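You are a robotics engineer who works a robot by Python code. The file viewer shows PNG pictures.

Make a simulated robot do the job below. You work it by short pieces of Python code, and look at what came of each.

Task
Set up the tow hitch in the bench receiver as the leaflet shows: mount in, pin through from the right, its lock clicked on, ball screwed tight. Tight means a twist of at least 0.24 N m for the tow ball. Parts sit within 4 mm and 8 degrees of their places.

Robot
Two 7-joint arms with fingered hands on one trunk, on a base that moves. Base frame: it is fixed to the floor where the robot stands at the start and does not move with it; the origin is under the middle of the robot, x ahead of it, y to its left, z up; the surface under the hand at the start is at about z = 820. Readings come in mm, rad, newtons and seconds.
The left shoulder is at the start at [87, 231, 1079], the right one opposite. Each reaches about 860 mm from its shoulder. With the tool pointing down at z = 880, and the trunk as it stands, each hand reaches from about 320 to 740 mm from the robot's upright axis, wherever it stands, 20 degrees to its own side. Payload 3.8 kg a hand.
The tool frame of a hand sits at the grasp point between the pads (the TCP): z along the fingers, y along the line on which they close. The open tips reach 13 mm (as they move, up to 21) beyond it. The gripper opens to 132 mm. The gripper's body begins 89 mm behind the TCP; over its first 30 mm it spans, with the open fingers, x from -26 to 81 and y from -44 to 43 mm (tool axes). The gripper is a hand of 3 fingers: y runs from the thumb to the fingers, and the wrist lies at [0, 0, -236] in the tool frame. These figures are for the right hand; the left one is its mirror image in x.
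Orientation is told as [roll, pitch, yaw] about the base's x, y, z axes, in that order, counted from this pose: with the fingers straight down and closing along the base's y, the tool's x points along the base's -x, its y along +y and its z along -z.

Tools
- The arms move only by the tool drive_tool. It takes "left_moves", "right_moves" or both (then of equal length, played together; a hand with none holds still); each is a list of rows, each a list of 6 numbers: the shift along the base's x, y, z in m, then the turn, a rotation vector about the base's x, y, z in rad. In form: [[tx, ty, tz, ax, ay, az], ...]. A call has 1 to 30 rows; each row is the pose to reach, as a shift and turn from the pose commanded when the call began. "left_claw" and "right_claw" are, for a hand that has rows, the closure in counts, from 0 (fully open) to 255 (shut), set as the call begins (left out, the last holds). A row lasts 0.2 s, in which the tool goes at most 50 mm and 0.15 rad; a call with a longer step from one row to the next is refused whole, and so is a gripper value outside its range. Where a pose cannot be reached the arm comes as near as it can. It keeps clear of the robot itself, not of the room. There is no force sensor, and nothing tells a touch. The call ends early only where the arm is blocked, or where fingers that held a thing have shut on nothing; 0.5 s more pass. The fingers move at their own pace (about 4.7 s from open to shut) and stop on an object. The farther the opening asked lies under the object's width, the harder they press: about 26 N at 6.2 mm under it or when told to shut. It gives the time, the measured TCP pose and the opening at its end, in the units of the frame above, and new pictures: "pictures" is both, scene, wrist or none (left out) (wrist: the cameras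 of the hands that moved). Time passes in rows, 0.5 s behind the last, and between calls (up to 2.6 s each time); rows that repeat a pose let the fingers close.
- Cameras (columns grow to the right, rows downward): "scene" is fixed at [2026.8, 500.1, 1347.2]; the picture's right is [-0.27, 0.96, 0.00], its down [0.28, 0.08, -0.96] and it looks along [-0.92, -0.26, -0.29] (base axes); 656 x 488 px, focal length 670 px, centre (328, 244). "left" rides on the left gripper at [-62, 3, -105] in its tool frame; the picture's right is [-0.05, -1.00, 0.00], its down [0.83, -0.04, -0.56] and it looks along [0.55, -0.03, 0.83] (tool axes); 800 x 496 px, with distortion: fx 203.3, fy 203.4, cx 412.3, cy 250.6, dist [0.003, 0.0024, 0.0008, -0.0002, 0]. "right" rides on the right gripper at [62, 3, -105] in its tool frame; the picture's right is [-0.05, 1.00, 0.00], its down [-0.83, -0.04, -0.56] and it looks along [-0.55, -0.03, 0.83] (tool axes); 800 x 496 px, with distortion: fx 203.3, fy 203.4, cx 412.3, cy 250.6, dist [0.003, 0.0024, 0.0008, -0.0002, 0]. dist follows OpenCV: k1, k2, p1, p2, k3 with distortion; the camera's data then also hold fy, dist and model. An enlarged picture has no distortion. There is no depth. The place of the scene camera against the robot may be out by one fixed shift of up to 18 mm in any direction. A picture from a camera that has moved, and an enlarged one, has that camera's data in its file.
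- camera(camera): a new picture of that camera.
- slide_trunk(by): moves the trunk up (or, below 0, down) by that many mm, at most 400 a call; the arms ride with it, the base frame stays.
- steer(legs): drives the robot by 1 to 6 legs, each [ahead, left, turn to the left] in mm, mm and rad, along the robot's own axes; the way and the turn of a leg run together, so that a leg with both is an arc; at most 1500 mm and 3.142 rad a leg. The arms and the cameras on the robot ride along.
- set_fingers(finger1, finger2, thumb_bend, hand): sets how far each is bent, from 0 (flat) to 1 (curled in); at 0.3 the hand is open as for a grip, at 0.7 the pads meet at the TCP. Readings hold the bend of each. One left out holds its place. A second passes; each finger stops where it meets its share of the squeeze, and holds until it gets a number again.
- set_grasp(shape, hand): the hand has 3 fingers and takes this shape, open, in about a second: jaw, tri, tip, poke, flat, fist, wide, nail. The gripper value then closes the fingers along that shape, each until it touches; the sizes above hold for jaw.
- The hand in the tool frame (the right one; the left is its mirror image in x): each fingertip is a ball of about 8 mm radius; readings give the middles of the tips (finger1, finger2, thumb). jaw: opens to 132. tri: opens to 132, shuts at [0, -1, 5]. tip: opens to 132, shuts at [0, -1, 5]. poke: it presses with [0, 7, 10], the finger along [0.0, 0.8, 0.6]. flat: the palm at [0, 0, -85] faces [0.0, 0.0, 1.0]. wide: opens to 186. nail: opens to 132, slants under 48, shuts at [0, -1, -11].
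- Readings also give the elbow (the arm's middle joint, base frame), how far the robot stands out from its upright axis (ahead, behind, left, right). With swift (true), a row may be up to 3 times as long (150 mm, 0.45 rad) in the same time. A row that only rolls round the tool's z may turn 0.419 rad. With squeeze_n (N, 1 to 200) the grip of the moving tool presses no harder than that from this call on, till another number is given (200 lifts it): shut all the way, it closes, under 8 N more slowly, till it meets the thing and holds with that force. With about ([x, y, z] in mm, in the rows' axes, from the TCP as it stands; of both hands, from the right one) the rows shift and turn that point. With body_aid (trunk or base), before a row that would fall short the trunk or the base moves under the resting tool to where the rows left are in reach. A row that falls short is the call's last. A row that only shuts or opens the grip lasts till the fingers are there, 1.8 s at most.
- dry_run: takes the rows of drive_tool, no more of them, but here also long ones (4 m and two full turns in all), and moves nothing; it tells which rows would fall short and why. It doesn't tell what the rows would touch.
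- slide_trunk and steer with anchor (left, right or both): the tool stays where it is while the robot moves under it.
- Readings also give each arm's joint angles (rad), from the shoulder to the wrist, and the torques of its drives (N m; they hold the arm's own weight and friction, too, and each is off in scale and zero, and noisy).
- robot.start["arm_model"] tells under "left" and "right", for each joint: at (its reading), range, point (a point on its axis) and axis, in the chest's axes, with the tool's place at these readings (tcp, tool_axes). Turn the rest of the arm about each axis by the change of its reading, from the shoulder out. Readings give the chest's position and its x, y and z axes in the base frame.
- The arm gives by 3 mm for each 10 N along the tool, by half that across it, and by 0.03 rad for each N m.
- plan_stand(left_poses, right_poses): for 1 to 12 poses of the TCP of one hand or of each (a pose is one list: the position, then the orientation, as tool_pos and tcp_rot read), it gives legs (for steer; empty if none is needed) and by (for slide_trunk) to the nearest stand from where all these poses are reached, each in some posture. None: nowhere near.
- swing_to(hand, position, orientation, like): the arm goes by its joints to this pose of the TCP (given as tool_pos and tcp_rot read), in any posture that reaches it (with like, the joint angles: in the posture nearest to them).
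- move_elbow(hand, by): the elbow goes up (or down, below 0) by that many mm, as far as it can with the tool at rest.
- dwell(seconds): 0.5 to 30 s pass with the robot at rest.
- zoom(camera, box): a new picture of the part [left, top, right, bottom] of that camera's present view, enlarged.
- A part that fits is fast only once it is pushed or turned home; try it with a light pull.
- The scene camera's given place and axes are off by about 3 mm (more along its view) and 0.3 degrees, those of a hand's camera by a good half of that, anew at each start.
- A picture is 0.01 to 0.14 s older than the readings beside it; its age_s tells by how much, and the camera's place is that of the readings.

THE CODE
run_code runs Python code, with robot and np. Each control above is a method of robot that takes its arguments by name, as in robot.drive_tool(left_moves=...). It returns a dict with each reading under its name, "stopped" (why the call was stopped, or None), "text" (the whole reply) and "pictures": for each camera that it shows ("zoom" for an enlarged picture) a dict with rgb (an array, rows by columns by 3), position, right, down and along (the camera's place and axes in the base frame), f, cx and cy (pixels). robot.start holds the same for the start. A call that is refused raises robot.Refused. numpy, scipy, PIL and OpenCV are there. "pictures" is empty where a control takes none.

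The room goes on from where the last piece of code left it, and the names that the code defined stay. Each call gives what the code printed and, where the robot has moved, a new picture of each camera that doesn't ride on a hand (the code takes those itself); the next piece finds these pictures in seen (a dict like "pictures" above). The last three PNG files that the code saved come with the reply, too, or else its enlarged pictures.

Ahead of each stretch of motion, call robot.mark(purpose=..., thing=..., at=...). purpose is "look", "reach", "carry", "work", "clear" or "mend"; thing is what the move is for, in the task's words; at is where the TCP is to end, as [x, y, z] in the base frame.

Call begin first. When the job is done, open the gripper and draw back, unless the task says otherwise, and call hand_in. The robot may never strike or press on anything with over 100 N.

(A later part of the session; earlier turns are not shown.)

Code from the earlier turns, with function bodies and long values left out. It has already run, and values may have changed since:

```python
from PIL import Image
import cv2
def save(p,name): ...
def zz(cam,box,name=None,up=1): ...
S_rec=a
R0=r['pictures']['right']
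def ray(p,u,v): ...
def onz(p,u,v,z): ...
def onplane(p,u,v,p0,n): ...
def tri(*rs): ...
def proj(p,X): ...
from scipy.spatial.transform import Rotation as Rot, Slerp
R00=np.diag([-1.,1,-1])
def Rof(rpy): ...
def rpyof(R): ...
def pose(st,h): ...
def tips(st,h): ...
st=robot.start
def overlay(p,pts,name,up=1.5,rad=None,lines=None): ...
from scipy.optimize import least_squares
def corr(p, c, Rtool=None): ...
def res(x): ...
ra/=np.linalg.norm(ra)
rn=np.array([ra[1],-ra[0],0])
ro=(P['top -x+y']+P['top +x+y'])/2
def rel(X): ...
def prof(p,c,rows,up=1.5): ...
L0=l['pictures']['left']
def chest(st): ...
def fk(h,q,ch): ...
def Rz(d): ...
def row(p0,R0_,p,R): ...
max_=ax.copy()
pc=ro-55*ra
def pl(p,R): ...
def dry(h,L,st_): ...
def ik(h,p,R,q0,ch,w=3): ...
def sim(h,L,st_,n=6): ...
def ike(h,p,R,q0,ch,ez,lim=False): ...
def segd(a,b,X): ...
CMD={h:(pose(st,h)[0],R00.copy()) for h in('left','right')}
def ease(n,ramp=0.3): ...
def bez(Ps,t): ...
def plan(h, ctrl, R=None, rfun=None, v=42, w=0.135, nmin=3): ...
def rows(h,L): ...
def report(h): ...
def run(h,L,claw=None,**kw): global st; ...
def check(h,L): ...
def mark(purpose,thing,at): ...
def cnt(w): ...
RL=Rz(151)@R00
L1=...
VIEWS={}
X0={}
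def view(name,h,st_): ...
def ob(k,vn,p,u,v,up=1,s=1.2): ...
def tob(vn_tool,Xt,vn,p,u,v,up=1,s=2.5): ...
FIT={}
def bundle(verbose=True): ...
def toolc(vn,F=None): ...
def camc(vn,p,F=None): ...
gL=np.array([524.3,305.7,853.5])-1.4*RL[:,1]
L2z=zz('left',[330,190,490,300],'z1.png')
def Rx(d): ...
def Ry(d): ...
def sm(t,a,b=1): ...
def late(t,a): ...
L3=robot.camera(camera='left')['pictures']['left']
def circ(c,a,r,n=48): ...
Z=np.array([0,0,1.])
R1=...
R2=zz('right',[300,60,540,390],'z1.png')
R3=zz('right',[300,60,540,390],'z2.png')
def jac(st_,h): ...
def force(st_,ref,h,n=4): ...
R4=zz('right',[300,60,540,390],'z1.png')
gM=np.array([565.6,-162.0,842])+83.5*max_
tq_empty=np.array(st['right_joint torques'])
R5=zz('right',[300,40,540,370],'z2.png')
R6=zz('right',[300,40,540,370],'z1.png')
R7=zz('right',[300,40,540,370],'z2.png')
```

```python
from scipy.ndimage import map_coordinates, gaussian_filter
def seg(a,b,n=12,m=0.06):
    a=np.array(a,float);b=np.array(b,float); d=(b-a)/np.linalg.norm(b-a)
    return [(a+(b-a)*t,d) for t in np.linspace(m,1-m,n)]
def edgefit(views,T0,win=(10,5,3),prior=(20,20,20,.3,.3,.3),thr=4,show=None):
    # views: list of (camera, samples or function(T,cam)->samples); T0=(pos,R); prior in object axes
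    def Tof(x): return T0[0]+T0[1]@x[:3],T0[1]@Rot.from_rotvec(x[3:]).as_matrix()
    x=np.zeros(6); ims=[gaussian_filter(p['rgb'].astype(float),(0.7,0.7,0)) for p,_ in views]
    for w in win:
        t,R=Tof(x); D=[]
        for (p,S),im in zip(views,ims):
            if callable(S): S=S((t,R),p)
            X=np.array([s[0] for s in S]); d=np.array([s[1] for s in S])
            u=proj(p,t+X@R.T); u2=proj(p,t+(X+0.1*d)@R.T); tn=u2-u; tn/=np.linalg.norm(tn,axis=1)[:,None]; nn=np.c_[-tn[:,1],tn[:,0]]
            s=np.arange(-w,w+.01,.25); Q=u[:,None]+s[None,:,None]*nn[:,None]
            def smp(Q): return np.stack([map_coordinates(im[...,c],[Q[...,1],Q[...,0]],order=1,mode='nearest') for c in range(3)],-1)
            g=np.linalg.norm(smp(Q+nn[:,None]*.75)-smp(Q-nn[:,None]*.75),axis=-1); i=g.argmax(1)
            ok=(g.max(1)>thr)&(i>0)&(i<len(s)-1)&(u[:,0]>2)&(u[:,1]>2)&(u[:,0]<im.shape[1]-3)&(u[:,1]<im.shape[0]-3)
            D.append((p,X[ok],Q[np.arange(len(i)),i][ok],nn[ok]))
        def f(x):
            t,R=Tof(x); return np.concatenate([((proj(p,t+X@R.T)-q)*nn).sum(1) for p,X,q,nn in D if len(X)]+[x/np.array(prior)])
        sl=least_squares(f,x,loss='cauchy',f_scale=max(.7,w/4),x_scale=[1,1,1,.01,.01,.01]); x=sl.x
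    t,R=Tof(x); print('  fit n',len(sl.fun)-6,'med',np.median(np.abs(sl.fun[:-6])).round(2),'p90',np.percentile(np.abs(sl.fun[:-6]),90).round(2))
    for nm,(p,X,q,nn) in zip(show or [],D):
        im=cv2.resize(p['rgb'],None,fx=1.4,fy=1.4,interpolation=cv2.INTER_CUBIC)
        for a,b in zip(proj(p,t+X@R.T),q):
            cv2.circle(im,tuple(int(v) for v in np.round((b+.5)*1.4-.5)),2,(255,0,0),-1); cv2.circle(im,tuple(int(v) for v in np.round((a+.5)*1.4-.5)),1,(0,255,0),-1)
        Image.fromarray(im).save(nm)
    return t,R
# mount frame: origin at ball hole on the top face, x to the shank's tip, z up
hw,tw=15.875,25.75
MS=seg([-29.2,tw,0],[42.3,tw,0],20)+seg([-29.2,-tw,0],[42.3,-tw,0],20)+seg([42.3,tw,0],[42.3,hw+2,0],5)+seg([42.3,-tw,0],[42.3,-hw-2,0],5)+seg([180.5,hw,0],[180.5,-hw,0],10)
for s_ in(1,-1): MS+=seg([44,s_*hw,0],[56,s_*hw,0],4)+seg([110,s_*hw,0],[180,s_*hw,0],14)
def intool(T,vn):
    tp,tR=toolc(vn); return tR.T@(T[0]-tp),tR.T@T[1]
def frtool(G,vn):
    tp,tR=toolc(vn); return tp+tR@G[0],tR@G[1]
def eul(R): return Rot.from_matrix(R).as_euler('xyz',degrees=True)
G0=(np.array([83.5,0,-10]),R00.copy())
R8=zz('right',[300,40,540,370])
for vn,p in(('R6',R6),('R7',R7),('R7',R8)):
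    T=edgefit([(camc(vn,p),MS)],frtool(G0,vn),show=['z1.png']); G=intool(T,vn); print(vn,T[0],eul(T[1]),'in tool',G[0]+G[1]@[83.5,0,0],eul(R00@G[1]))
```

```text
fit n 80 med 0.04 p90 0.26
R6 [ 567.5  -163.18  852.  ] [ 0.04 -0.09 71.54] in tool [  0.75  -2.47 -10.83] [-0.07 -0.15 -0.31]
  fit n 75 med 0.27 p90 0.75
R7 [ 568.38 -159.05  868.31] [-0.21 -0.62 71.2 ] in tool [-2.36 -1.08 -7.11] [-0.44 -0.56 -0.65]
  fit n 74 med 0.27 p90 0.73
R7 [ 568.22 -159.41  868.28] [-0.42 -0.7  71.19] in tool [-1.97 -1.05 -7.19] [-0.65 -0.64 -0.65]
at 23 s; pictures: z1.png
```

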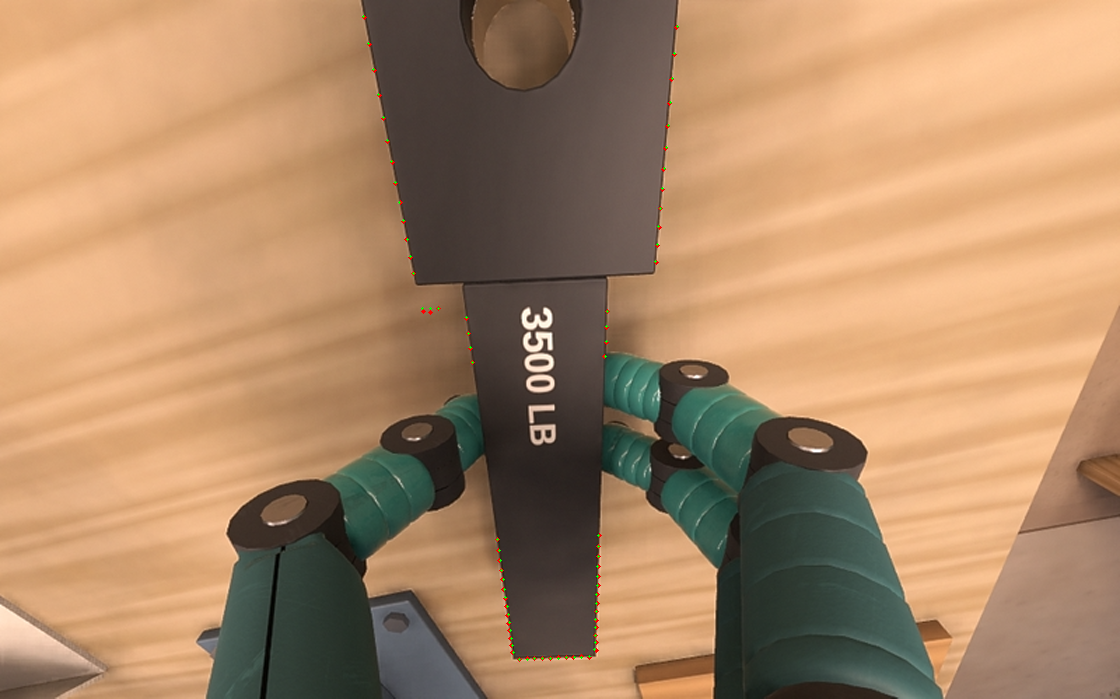

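```python
CAMV={'R0':R0,'R1':R1,'R2':R2,'R3':R3,'R4':R4,'R5':R5,'R6':R6,'R7':R7,'L0':L0,'L1':L1,'L2':L2z,'L3':L3}
RAW=dict(VIEWS)
def camR(p):
    return Rot.from_matrix(np.stack([p['right'],p['down'],p['along']],1)).as_matrix()
NOM={}
def renom():
    for h in('left','right'):
        vs=[v for v in CAMV if RAW[v][0]==h]
        ps=np.array([RAW[v][2].T@(CAMV[v]['position']-RAW[v][1]) for v in vs]); Rs=Rot.from_matrix([RAW[v][2].T@camR(CAMV[v]) for v in vs])
        NOM[h]=(np.array([62. if h=='right' else -62,3,-105]),Rs.mean().as_matrix()); print(h,ps.mean(0),ps.std(0),(Rs*Rs.mean().inv()).as_rotvec().std(0)*57.3, NOM[h][1].T*100)
renom()
def fuse(vn):
    h,tp,tR=RAW[vn]; p=CAMV[vn]; R2_=camR(p)@NOM[h][1].T; Rm_=Rot.from_matrix([tR,R2_]).mean().as_matrix()
    VIEWS[vn]=(h,(tp+p['position']-Rm_@NOM[h][0])/2,Rm_)
for v in CAMV: fuse(v)
def view(name,h,st_,p):
    RAW[name]=(h,)+pose(st_,h); CAMV[name]=p; fuse(name)
def camc(vn,p,F=None):
    F=F or FIT
    if vn=='S': return corr(p,F['S'])
    h=VIEWS[vn][0]; tp,tR=toolc(vn,F); q=dict(p); q['position']=tp+tR@(NOM[h][0]+F[h][:3])
    q['right'],q['down'],q['along']=(tR@Rot.from_rotvec(F[h][3:]).as_matrix()@NOM[h][1]).T
    return q
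bundle()
G=G0
for vn,p in(('R6',R6),('R7',R7),('R7',R8)):
    T=edgefit([(camc(vn,p),MS)],frtool(G,vn),win=(14,8,4,3),prior=(5,5,5,.1,.1,.1),thr=12,show=['z1.png']); G=intool(T,vn); print(vn,T[0],eul(T[1]),'in tool',G[0]+G[1]@[83.5,0,0],eul(R00@G[1]))
GM=G
for k in X0: print(k,X0[k])
```

```text
left [ -60.8     3.09 -104.3 ] [0.75 1.05 0.45] [0.05 0.03 0.12] [[ -5.08 -99.87  -0.09]
 [ 83.07  -4.17 -55.52]
 [ 55.44  -2.89  83.17]]
right [  61.54    2.13 -104.81] [0.7  0.72 0.93] [0.06 0.11 0.08] [[ -5.05  99.87   0.01]
 [-83.04  -4.19 -55.56]
 [-55.49  -2.81  83.15]]
S [ 5.   -1.56 -4.52] [-0.05  0.05  0.12]
right [ 1.84 -0.06 -1.88] [0.07 0.12 0.13]
left [-0.82 -0.98 -1.63] [ 0.06  0.24 -0.03]
R0 [ 0.34  0.66 -0.26] [ 0.    0.02 -0.04]
L0 [ 0.02 -0.1  -0.02] [-0.  0. -0.]
L1 [-0.2   0.17  0.32] [-0.01 -0.04  0.01]
L2 [-0.  0.  0.] [-0.  0. -0.]
L3 [-0.  0.  0.] [-0. -0. -0.]
R1 [-0.15 -0.81 -0.02] [-0.01 -0.02  0.02]
R2 [-0. -0.  0.] [ 0. -0.  0.]
R3 [ 0. -0.  0.] [0. 0. 0.]
R4 [ 0. -0.  0.] [0. 0. 0.]
R5 [ 0.  0. -0.] [-0. -0. -0.]
R6 [ 0. -0. -0.] [-0. -0.  0.]
R7 [ 0. -0. -0.] [-0.  0. -0.]
rms 0.5079825889861439 []
  fit n 80 med 0.13 p90 0.26
R6 [ 566.86 -162.31  852.85] [-0.08  0.08 71.45] in tool [  0.73  -0.98 -11.65] [-0.19  0.04 -0.45]
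  fit n 80 med 0.02 p90 0.25
R7 [ 567.03 -162.63  869.43] [-0.09 -1.64 71.26] in tool [  1.14  -0.78 -10.77] [-0.3  -1.62 -0.53]
  fit n 80 med 0.02 p90 0.26
R7 [ 567.03 -162.63  869.45] [-0.09 -1.63 71.26] in tool [  1.15  -0.77 -10.78] [-0.31 -1.61 -0.53]
bolt +x -y [820.08   8.27 832.17]
bolt -x +y [724.84 123.66 832.22]
top -x+y [755.61 117.21 916.26]
top +x+y [799.16 114.04 916.75]
top -x-y [746.87  21.25 916.16]
top +x-y [790.11  17.95 916.86]
tongue -x-y [ 532.32 -181.79  852.27]
tongue +x-y [ 581.24 -197.88  851.98]
tongue +x+y [ 603.56 -129.83  851.91]
tongue -x+y [ 554.28 -113.81  852.11]
tongue hole [ 565.83 -161.75  852.18]
pin top [570.78 279.62 928.8 ]
lock top [524.17 305.66 870.73]
nail [471.83 343.52 833.3 ]
nail2 [620.77 330.12 832.94]
board -x+y [463.18 354.14 832.2 ]
board +x-y [612.01 121.07 831.75]
bolt -x -y [714.46  17.15 833.54]
sh+x [637.26   5.41 851.87]
sh-x [606.52  13.73 853.37]
at 23 s; pictures: z1.png
```

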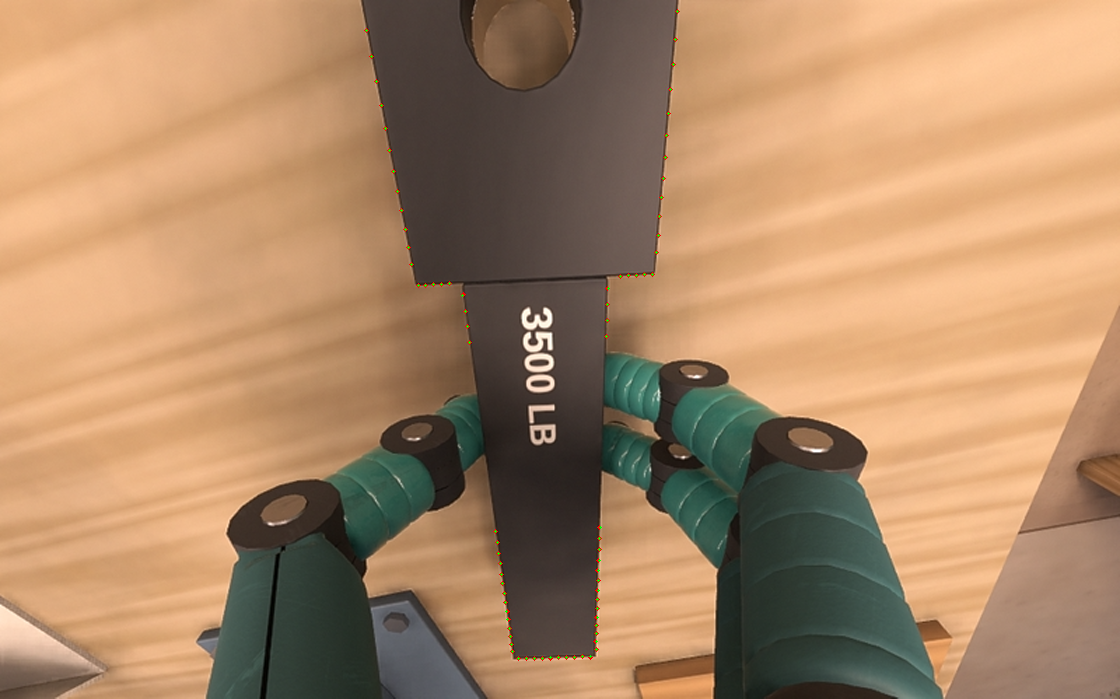

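```python
def mfit(vn,box=[300,40,540,370],show='z1.png'):
    global GM,TM
    p=zz('right',box); view(vn,'right',st,p)
    TM=edgefit([(camc(vn,p),MS)],frtool(GM,vn),win=(14,8,4,3),prior=(5,5,5,.1,.1,.1),thr=12,show=[show]); GM=intool(TM,vn)
    print(vn,TM[0],eul(TM[1]),'in tool',GM[0]+GM[1]@[83.5,0,0],eul(R00@GM[1])); return p
cM=np.array([480,-70,990.])
L=plan('right',[gM+[0,0,130],cM],R00,v=25,w=0.11); c=check('right',L); print(len(L),c)
if c.startswith('every'):
    mark('carry','mount',cM); run('right',L); mfit('R9')
```

```text
14 every row is in reach
right fingertips at the last pose, as now bent (base frame): [[469.0, -50.0, 984.0], [493.0, -50.0, 984.0], [481.0, -93.0, 985.0]]
right t 26.4 stop None pos [481.3 -70.  988.6] err [ 1.3  0.  -1.4] roterr [0.11 0.   0.  ] w 26.8 
  q [2.314, 0.965, -1.335, 1.721, 1.936, -1.672, -0.279] tq [16.15, 4.07, 15.39, -5.17, 0.0, -0.03, 0.12] elbow [371.5, -346.3, 1183.9] 
  tips [[12.6, 19.8, 5.1], [-12.2, 19.5, 4.7], [-0.3, -22.3, 4.1]] chest [45.3, 0.4, 1059.3]
  fit n 80 med 0.2 p90 0.26
R9 [395.91 -69.64 996.66] [-0.82 -2.05 -0.73] in tool [  1.25  -0.64 -10.75] [-0.87 -2.05 -0.64]
at 26 s; pictures: scene, z1.png
```

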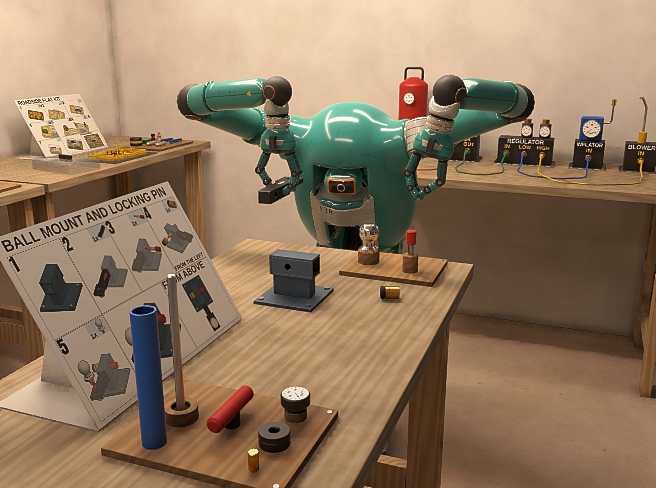

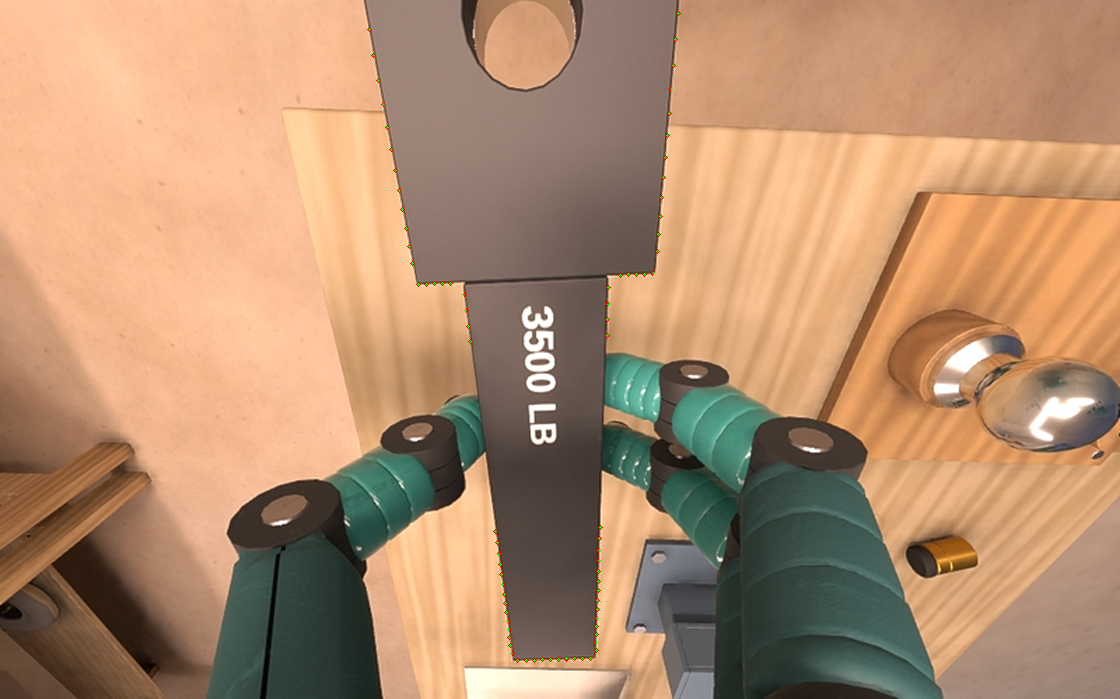

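```python
def arc(fr,to):
    th=to[2]-fr[2]; c_,s_=np.cos(fr[2]),np.sin(fr[2]); t=np.array([[c_,s_],[-s_,c_]])@(np.array(to[:2])-fr[:2])
    if abs(th)<1e-6: return [float(t[0]),float(t[1]),0.]
    V=np.array([[np.sin(th),-(1-np.cos(th))],[1-np.cos(th),np.sin(th)]])/th; a=np.linalg.solve(V,t); return [float(a[0]),float(a[1]),float(th)]
STAND=np.array([790,622,np.radians(-95.2)])
a=arc(np.array([60,380,0.]),STAND); print(a)
mark('carry','mount',[677,150,990])
st=robot.steer(legs=[[61,382,0],[v*0.6 for v in a]]); print(st['text'])
for h in CMD: CMD[h]=pose(st,h)
mfit('R10')
R10=robot.camera(camera='right')['pictures']['right']; save(R10,'r.png')
```

```text
[352.7325112069791, 790.0490300904634, -1.6615534478986018]
clock: 34.9
left_tool_pos: [981.1, 393.8, 1004.6]
left_tcp_rot: [0.238, 0.023, 2.041]
left_gripper_width: 0.1
left_shape: jaw
left_bend: [0.72, 0.72, 0.7]
left_fingertips: [[-11.6, 2.4, 5.6], [11.8, 3.9, 5.3], [-1.0, -5.3, 2.5]]
left_joint angles: [2.414, 1.52, -1.658, 1.606, -1.005, 1.553, 2.063]
left_joint torques: [10.31, -0.63, 5.3, -1.43, 0.26, -0.19, 0.1]
left_elbow: [1003.6, 718.8, 1192.4]
right_tool_pos: [657.1, 235.2, 987.9]
right_tcp_rot: [-0.001, 0.001, -1.006]
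right_gripper_width: 26.4
right_shape: jaw
right_bend: [0.63, 0.63, 0.61]
right_fingertips: [[12.6, 19.8, 5.1], [-11.7, 19.6, 5.7], [-0.3, -22.3, 4.1]]
right_joint angles: [2.313, 0.965, -1.335, 1.719, 1.936, -1.672, -0.283]
right_joint torques: [16.08, 3.97, 15.36, -5.0, 0.02, -0.09, 0.17]
right_elbow: [368.2, 177.1, 1185.5]
trunk travel left (down, up): [-361.0, 121.0]
robot x, y, heading: [456.3, 676.2, -1.007]
stands out: [573.0, 280.0, 557.0, 405.0]
chest position: [481.4, 642.0, 1060.3]
chest axes: [[0.4719, -0.7444, -0.4724], [0.8446, 0.5355, -0.0001], [0.253, -0.3989, 0.8814]]
cut short: leg 2
  fit n 80 med 0.04 p90 0.48
R10 [612.24 306.78 998.02] [ -1.59  -0.81 -58.09] in tool [  0.97  -0.55 -10.55] [-1.6  -0.9  -0.47]
at 35 s; pictures: scene, z1.png, r.png
```

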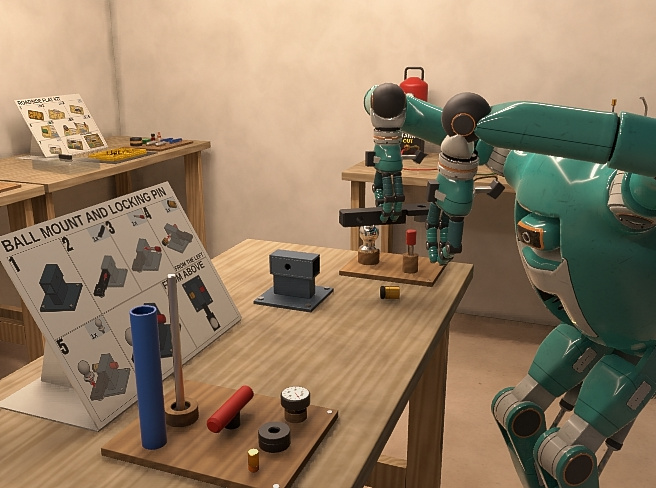

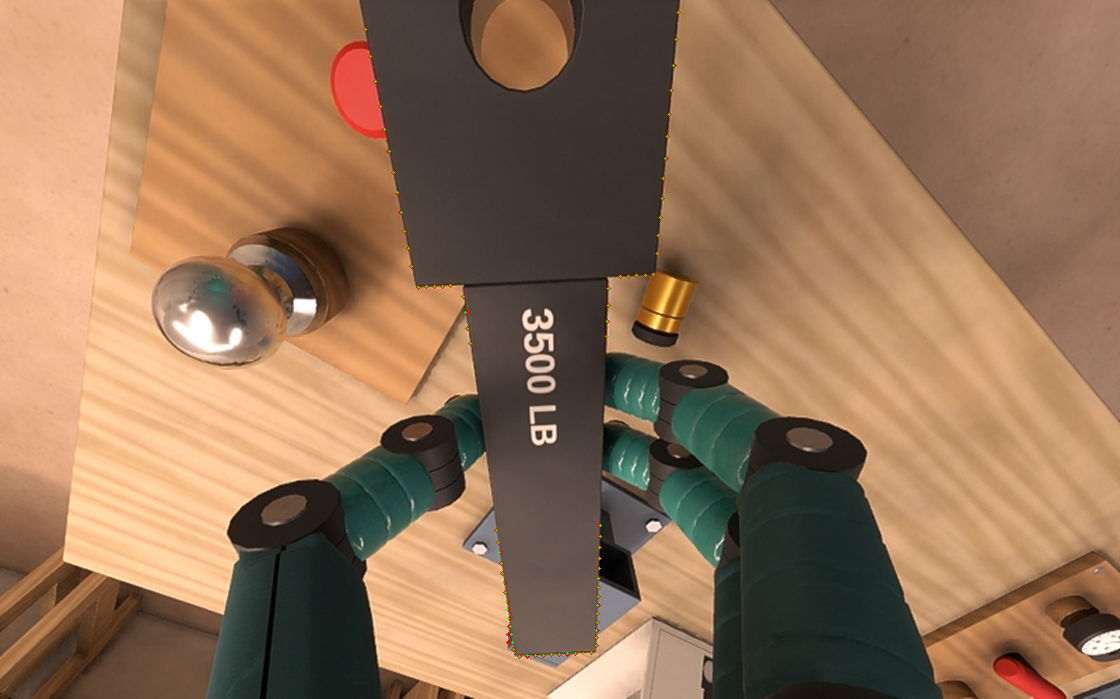

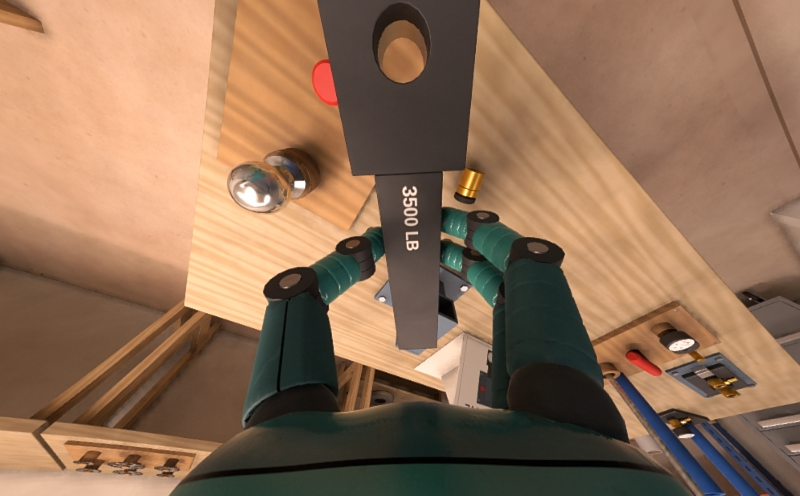

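```python
print(st['stopped'],[k for k in st if k not in robot.start])
R10b=zz('right',[215,130,335,225],'z2.png')
a=arc(np.array(st['robot x, y, heading']),STAND); print(a)
st=robot.steer(legs=[a]); print(st['stopped'],st['text'])
for h in CMD: CMD[h]=pose(st,h)
mfit('R11')
R11=robot.camera(camera='right')['pictures']['right']; save(R11,'r.png')
```

```text
None ['cut short']
[133.2498329458893, 317.34427926201556, -0.6545534478986019]
None clock: 38.6
left_tool_pos: [1036.1, 82.5, 1006.1]
left_tcp_rot: [0.239, 0.021, 1.392]
left_gripper_width: 0.1
left_shape: jaw
left_bend: [0.72, 0.72, 0.7]
left_fingertips: [[-11.6, 2.4, 5.6], [11.8, 3.9, 5.3], [-1.0, -5.3, 2.5]]
left_joint angles: [2.414, 1.52, -1.658, 1.606, -1.005, 1.553, 2.063]
left_joint torques: [10.35, -0.67, 5.34, -1.45, 0.25, -0.19, 0.08]
left_elbow: [1253.7, 329.2, 1192.4]
right_tool_pos: [681.8, 153.7, 988.1]
right_tcp_rot: [0.001, 0.003, -1.654]
right_gripper_width: 24.4
right_shape: jaw
right_bend: [0.63, 0.63, 0.62]
right_fingertips: [[12.6, 19.8, 5.1], [-11.7, 19.6, 5.7], [-0.3, -22.3, 4.1]]
right_joint angles: [2.313, 0.965, -1.335, 1.719, 1.936, -1.672, -0.283]
right_joint torques: [16.29, 3.84, 15.34, -4.69, -0.02, -0.03, 0.18]
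right_elbow: [417.0, 286.5, 1185.5]
trunk travel left (down, up): [-361.0, 121.0]
robot x, y, heading: [794.4, 626.9, -1.658]
stands out: [573.0, 280.0, 557.0, 405.0]
chest position: [790.6, 581.7, 1059.9]
chest axes: [[-0.0762, -0.8781, -0.4724], [0.9963, -0.0864, -0.0001], [-0.0407, -0.4706, 0.8814]]
  fit n 79 med 0.04 p90 0.27
R11 [689.15 237.15 996.57] [ -0.17  -0.94 -95.28] in tool [ 1.05 -0.99 -9.66] [-0.21 -1.07 -0.42]
at 39 s; pictures: scene, z2.png, z1.png, r.png
```

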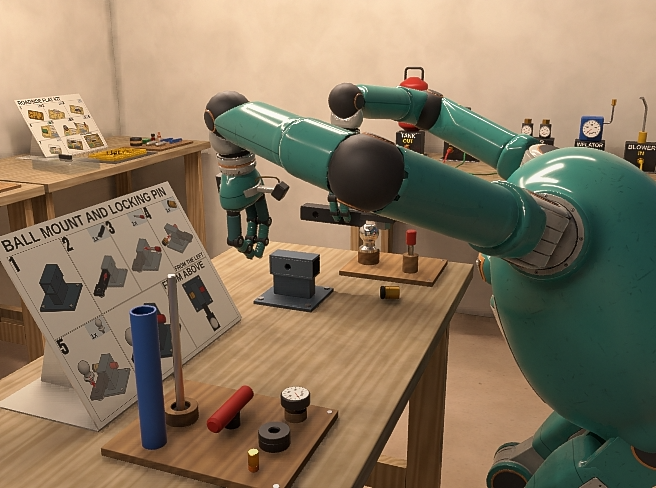

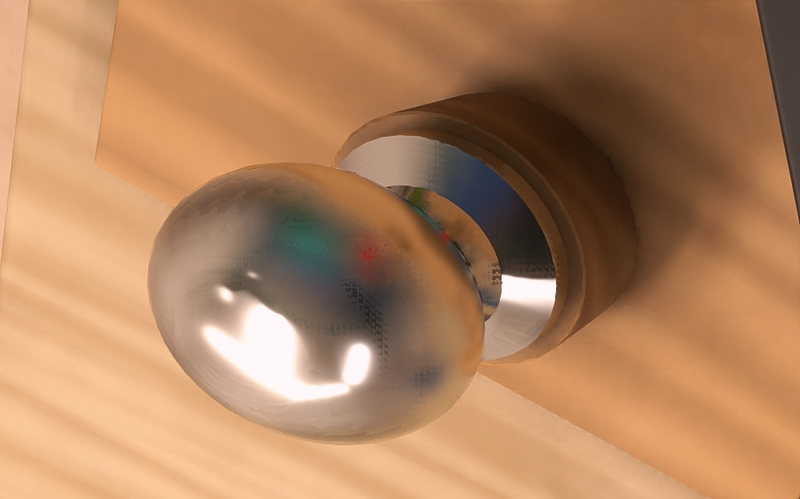

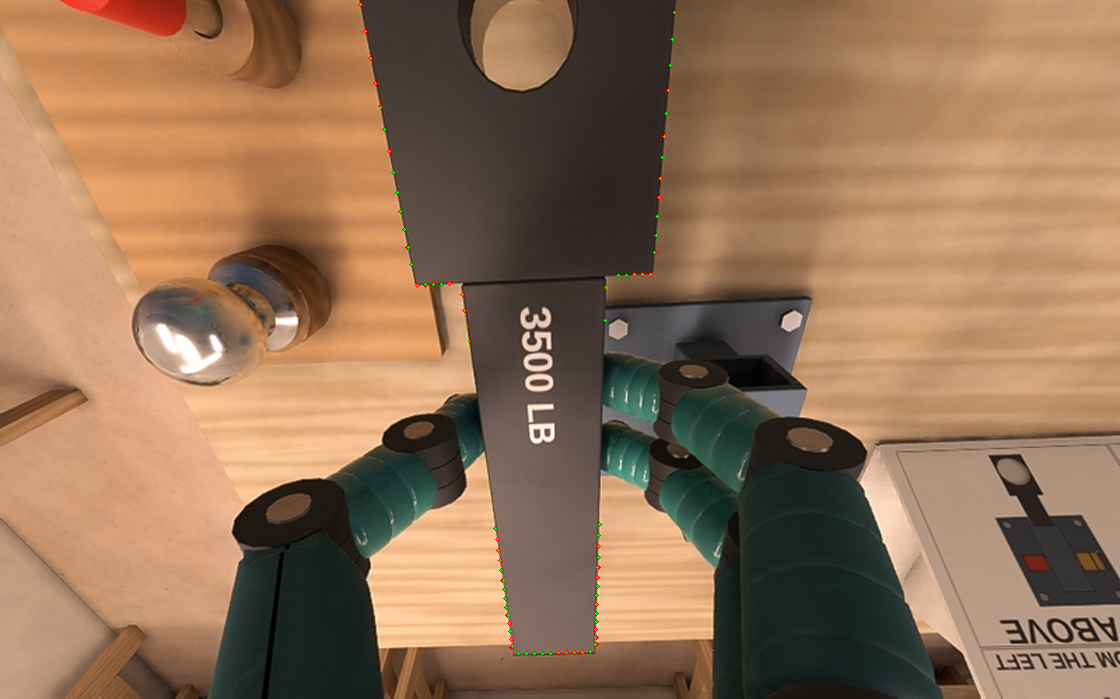

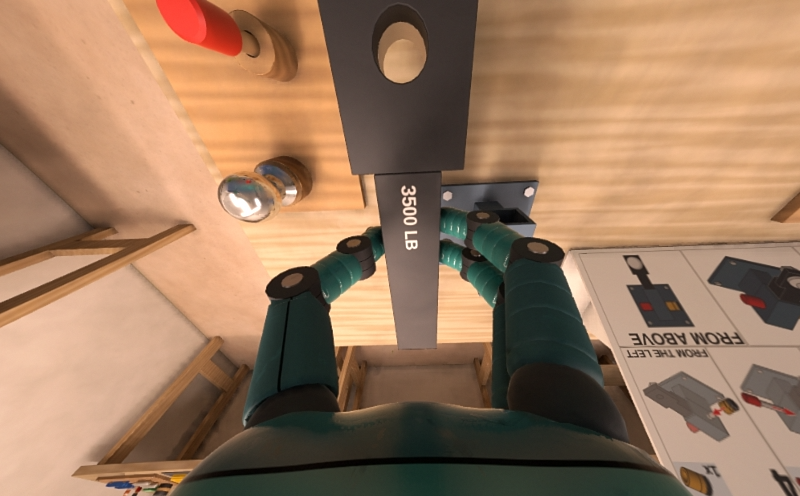

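```python
R11a=zz('right',[435,165,555,245]); q=camc('R11',R11a)
overlay(q,[X0[k] for k in('bolt -x +y','top -x+y','top +x+y')],'z1.png',up=1.3)
S11=zz('scene',[258,240,338,300]); overlay(camc('S',S11),[X0[k] for k in('bolt -x +y','top -x+y','top +x+y','top -x-y','top +x-y')],'z2.png')
L11=robot.camera(camera='left')['pictures']['left']; save(L11,'l.png'); view('L11','left',st,L11)
```

```text
at 39 s; pictures: z1.png, z2.png, l.png
```

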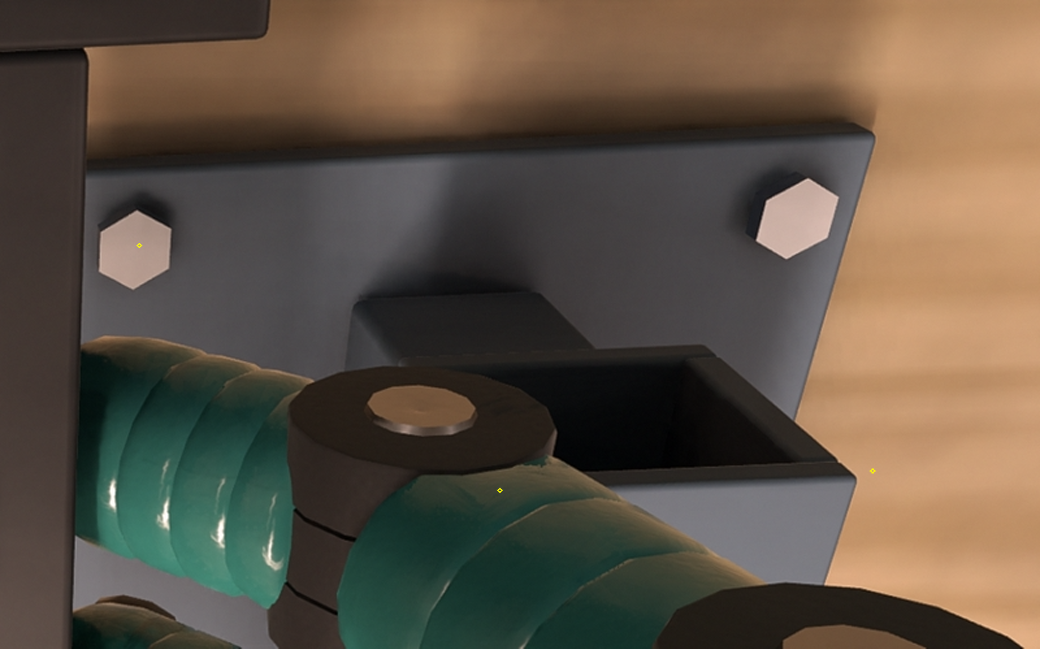

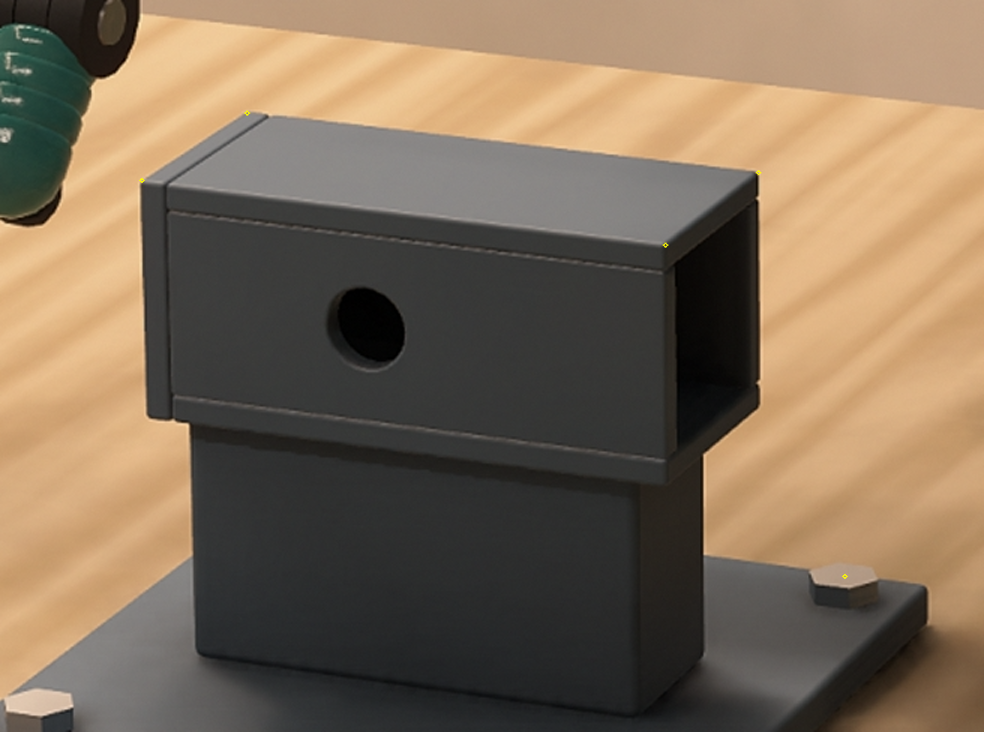

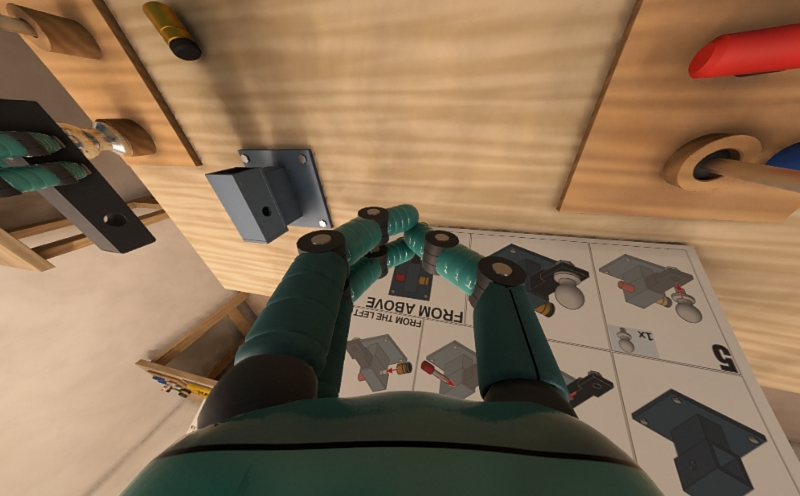

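```python
L11a=zz('left',[195,140,345,250],'z1.png',1.3); zz('left',[460,220,760,410],'z2.png',1.3); L11b=zz('left',[120,0,230,75],'z3.png')
```

```text
at 39 s; pictures: z1.png, z2.png, z3.png
```

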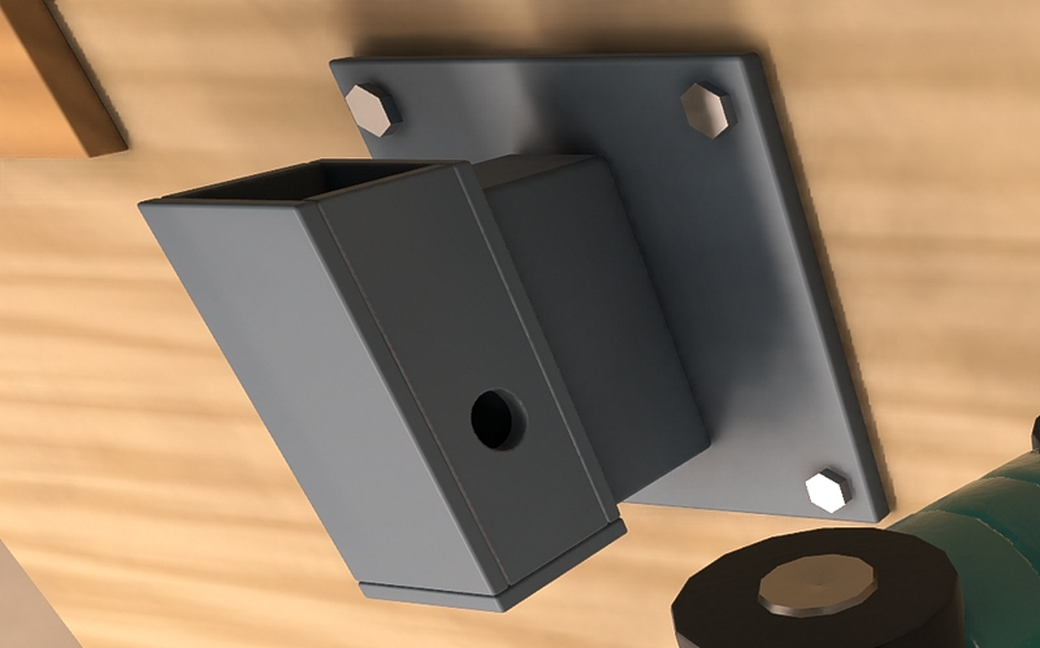

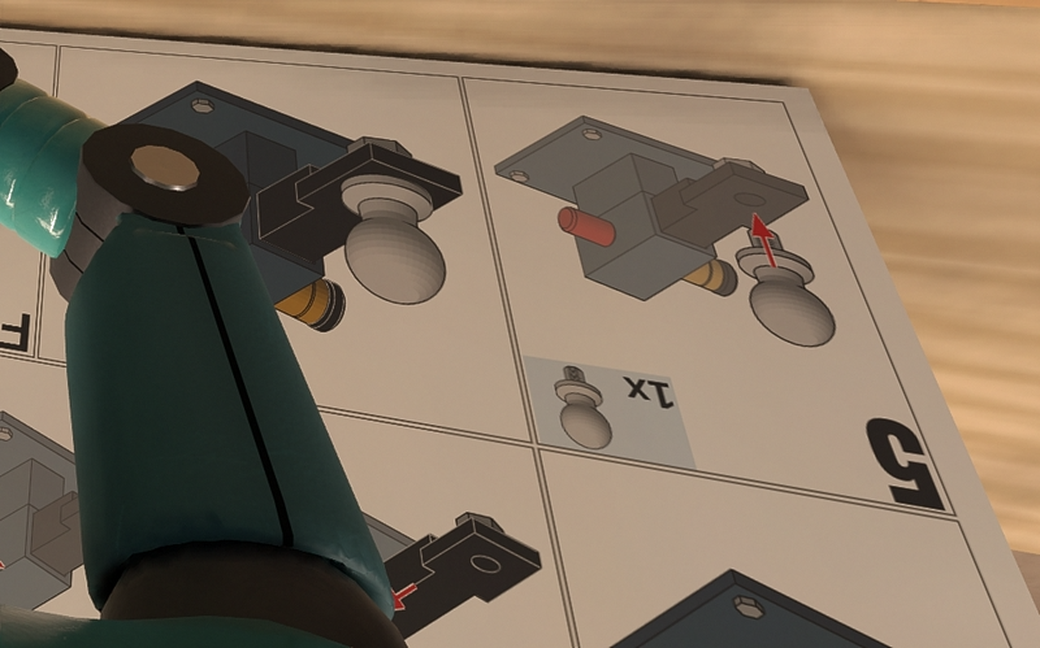

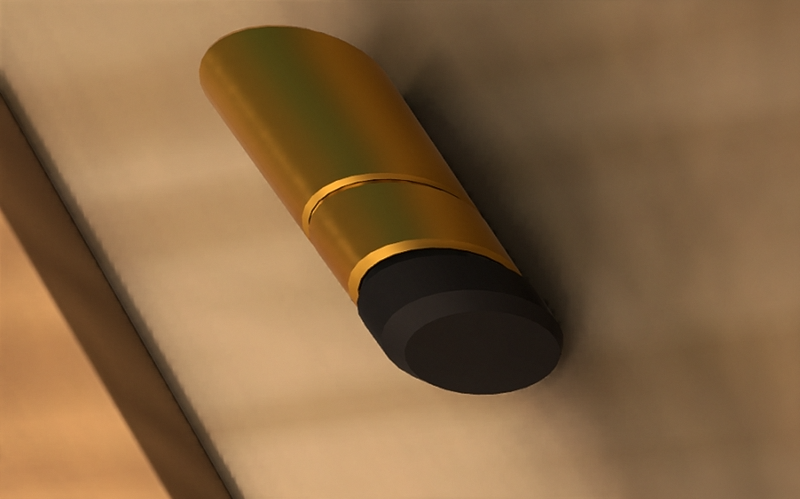

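```python
for k,u in {'bolt -x +y':(368,110.5),'bolt +x +y':(705,111),'bolt +x -y':(825.5,492),'top -x+y':(137,204),'top +x+y':(299,207),'top -x-y':(365,598),'top +x-y':(503,612),'holeL':(499,420)}.items(): ob(k,'L11',L11a,*u,up=1.3)
for k,u in {'bolt -x +y':(135,249.5),'bolt +x +y':(797,218.5),'top +x+y':(858,478)}.items(): ob(k,'R11',R11a,*u,up=1.3)
ob('bolt +x +y','S',S_rec,741,608,up=1.5); ob('holeL','S',S11,366,329,up=1.5)
bundle()
for k in X0:
    if k[:3] in('top','bol','hol','pin'): print(k,X0[k])
def recframe():
    global ra,rn,ro,pc
    ra=(X0['top -x+y']+X0['top +x+y']-X0['top -x-y']-X0['top +x-y'])+(X0['bolt +x +y']-X0['bolt +x -y'])+np.cross([0,0,1],X0['bolt +x +y']-X0['bolt -x +y']); ra[2]=0; ra/=np.linalg.norm(ra); rn=np.array([ra[1],-ra[0],0]); ro=(X0['top -x+y']+X0['top +x+y'])/2
    print('rec',np.degrees(np.arctan2(ra[1],ra[0])),ro,'width',(X0['top +x+y']-X0['top -x+y'])@rn,'hole',rel(X0['holeL']))
recframe()
q=camc('S',S11)
for k,v in {'m1':(676,264),'m2':(754,205),'m3':(755,382),'m4':(678,451),'bot':(667,485),'top':(665,245)}.items(): print(k,rel(onplane(q,v[0]/1.5,v[1]/1.5,ro,ra)))
q=camc('R11',R11a)
for k,v in {'in top':(795,462),'in bot':(683,358),'out bot':(706,344)}.items(): print(k,rel(onplane(q,v[0]/1.3,v[1]/1.3,ro,ra)))
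```

```text
S [ 4.53 -1.03 -4.17] [-0.05  0.03  0.14]
right [ 2.03  0.04 -2.09] [0.07 0.15 0.1 ]
left [-0.96 -1.07 -1.66] [-0.03  0.3  -0.11]
R0 [ 0.48  0.62 -0.3 ] [-0.01  0.02 -0.08]
L0 [ 0.02 -0.13 -0.04] [-0.  0. -0.]
L1 [-0.39  0.19  0.28] [ 0.   -0.03 -0.  ]
L2 [ 0. -0. -0.] [ 0. -0.  0.]
L3 [ 0. -0. -0.] [ 0. -0.  0.]
R1 [-0.13 -0.67 -0.05] [-0.01 -0.02  0.02]
R2 [ 0. -0. -0.] [-0.  0.  0.]
R3 [-0.  0. -0.] [ 0. -0. -0.]
R4 [-0. -0. -0.] [ 0.  0. -0.]
R5 [ 0. -0. -0.] [-0.  0. -0.]
R6 [ 0. -0. -0.] [-0.  0. -0.]
R7 [-0. -0.  0.] [-0. -0.  0.]
R9 [-0. -0. -0.] [-0. -0. -0.]
R10 [ 0.  0. -0.] [ 0. -0. -0.]
R11 [0.36 0.33 0.06] [ 0.   -0.02  0.04]
L11 [-0.07 -0.26  0.24] [-0.01  0.04  0.05]
rms 0.637470462873709 [('holeL', 'L11', array([ 2.2, -0.8])), ('holeL', 'S', array([0.2, 3.5])), ('L1', 'L1', array([ 0.7, -2. ]))]
bolt +x -y [820.34   8.55 831.84]
bolt -x +y [724.74 123.66 832.36]
top -x+y [755.52 117.36 916.13]
top +x+y [798.74 113.71 916.32]
top -x-y [746.48  21.25 916.23]
top +x-y [790.11  18.12 916.68]
pin top [570.67 279.66 928.81]
bolt -x -y [714.18  17.14 833.62]
bolt +x +y [830.42 114.25 832.21]
holeL [793.11  59.17 893.83]
rec 84.73477431342641 [777.13 115.54 916.23] width 43.37524249568405 hole [-54.66  21.09 893.83]
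m1 [  0.    15.67 911.37]
m2 [  0.   -19.3  911.13]
m3 [ -0.   -19.38 879.1 ]
m4 [ -0.    15.41 878.14]
bot [  0.    20.34 873.74]
top [ -0.    20.38 916.16]
in top [ -0.    16.56 911.36]
in bot [ -0.    16.87 878.01]
out bot [  0.    22.01 873.38]
at 39 s; pictures: none, as the robot has not moved
```

```python
ZC=894.6; mouth=np.array([ro[0],ro[1],ZC]); Rrec=np.stack([-ra,rn,Z],1); print(np.linalg.det(Rrec))
def toolfor(T,G):
    R=T[1]@G[1].T; return T[0]-R@G[0],R
def mtarget(gap): return mouth+ra*(182.5+gap)+Z*hw,Rrec
CMD['right']=toolc('R11')
p1,R1_=toolfor(mtarget(7),GM); print(p1)
L=plan('right',[[745,235,992],p1+ra*22+Z*45,p1],R1_,v=22); c=check('right',L); print(len(L),c)
if c.startswith('every'):
    mark('carry','mount',p1-ra*80); run('right',L); mfit('R12'); tq_hold=np.array(st['right_joint torques'])
    R12=zz('right',[365,310,470,385],'z2.png',1.3); S12=zz('scene',[275,230,400,300],'z3.png',1.5)
```

```text
1.0000000000000002
[787.8  220.14 900.8 ]
11 every row is in reach
right fingertips at the last pose, as now bent (base frame): [[809.0, 232.0, 897.0], [807.0, 208.0, 896.0], [765.0, 223.0, 898.0]]
right t 41.4 stop None pos [788.  221.7 901. ] err [0.2  1.56 0.2 ] roterr [ 0.09  0.15 -0.03] w 24.4 
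  q [2.262, 0.703, -1.403, 1.864, 1.841, -1.484, 0.066] tq [15.43, 5.05, 15.86, -3.24, 0.07, 0.04, 0.15] elbow [491.2, 252.6, 1157.8] 
  tips [[12.6, 19.8, 5.1], [-11.7, 19.6, 5.7], [-0.3, -22.3, 4.1]] chest [790.7, 582.8, 1060.9]
  fit n 79 med 0.23 p90 0.57
R12 [795.42 305.56 910.4 ] [ -0.26  -0.24 -95.4 ] in tool [ 1.29 -0.9  -9.98] [-0.31 -1.35 -0.46]
at 41 s; pictures: scene, z1.png, z2.png, z3.png
```

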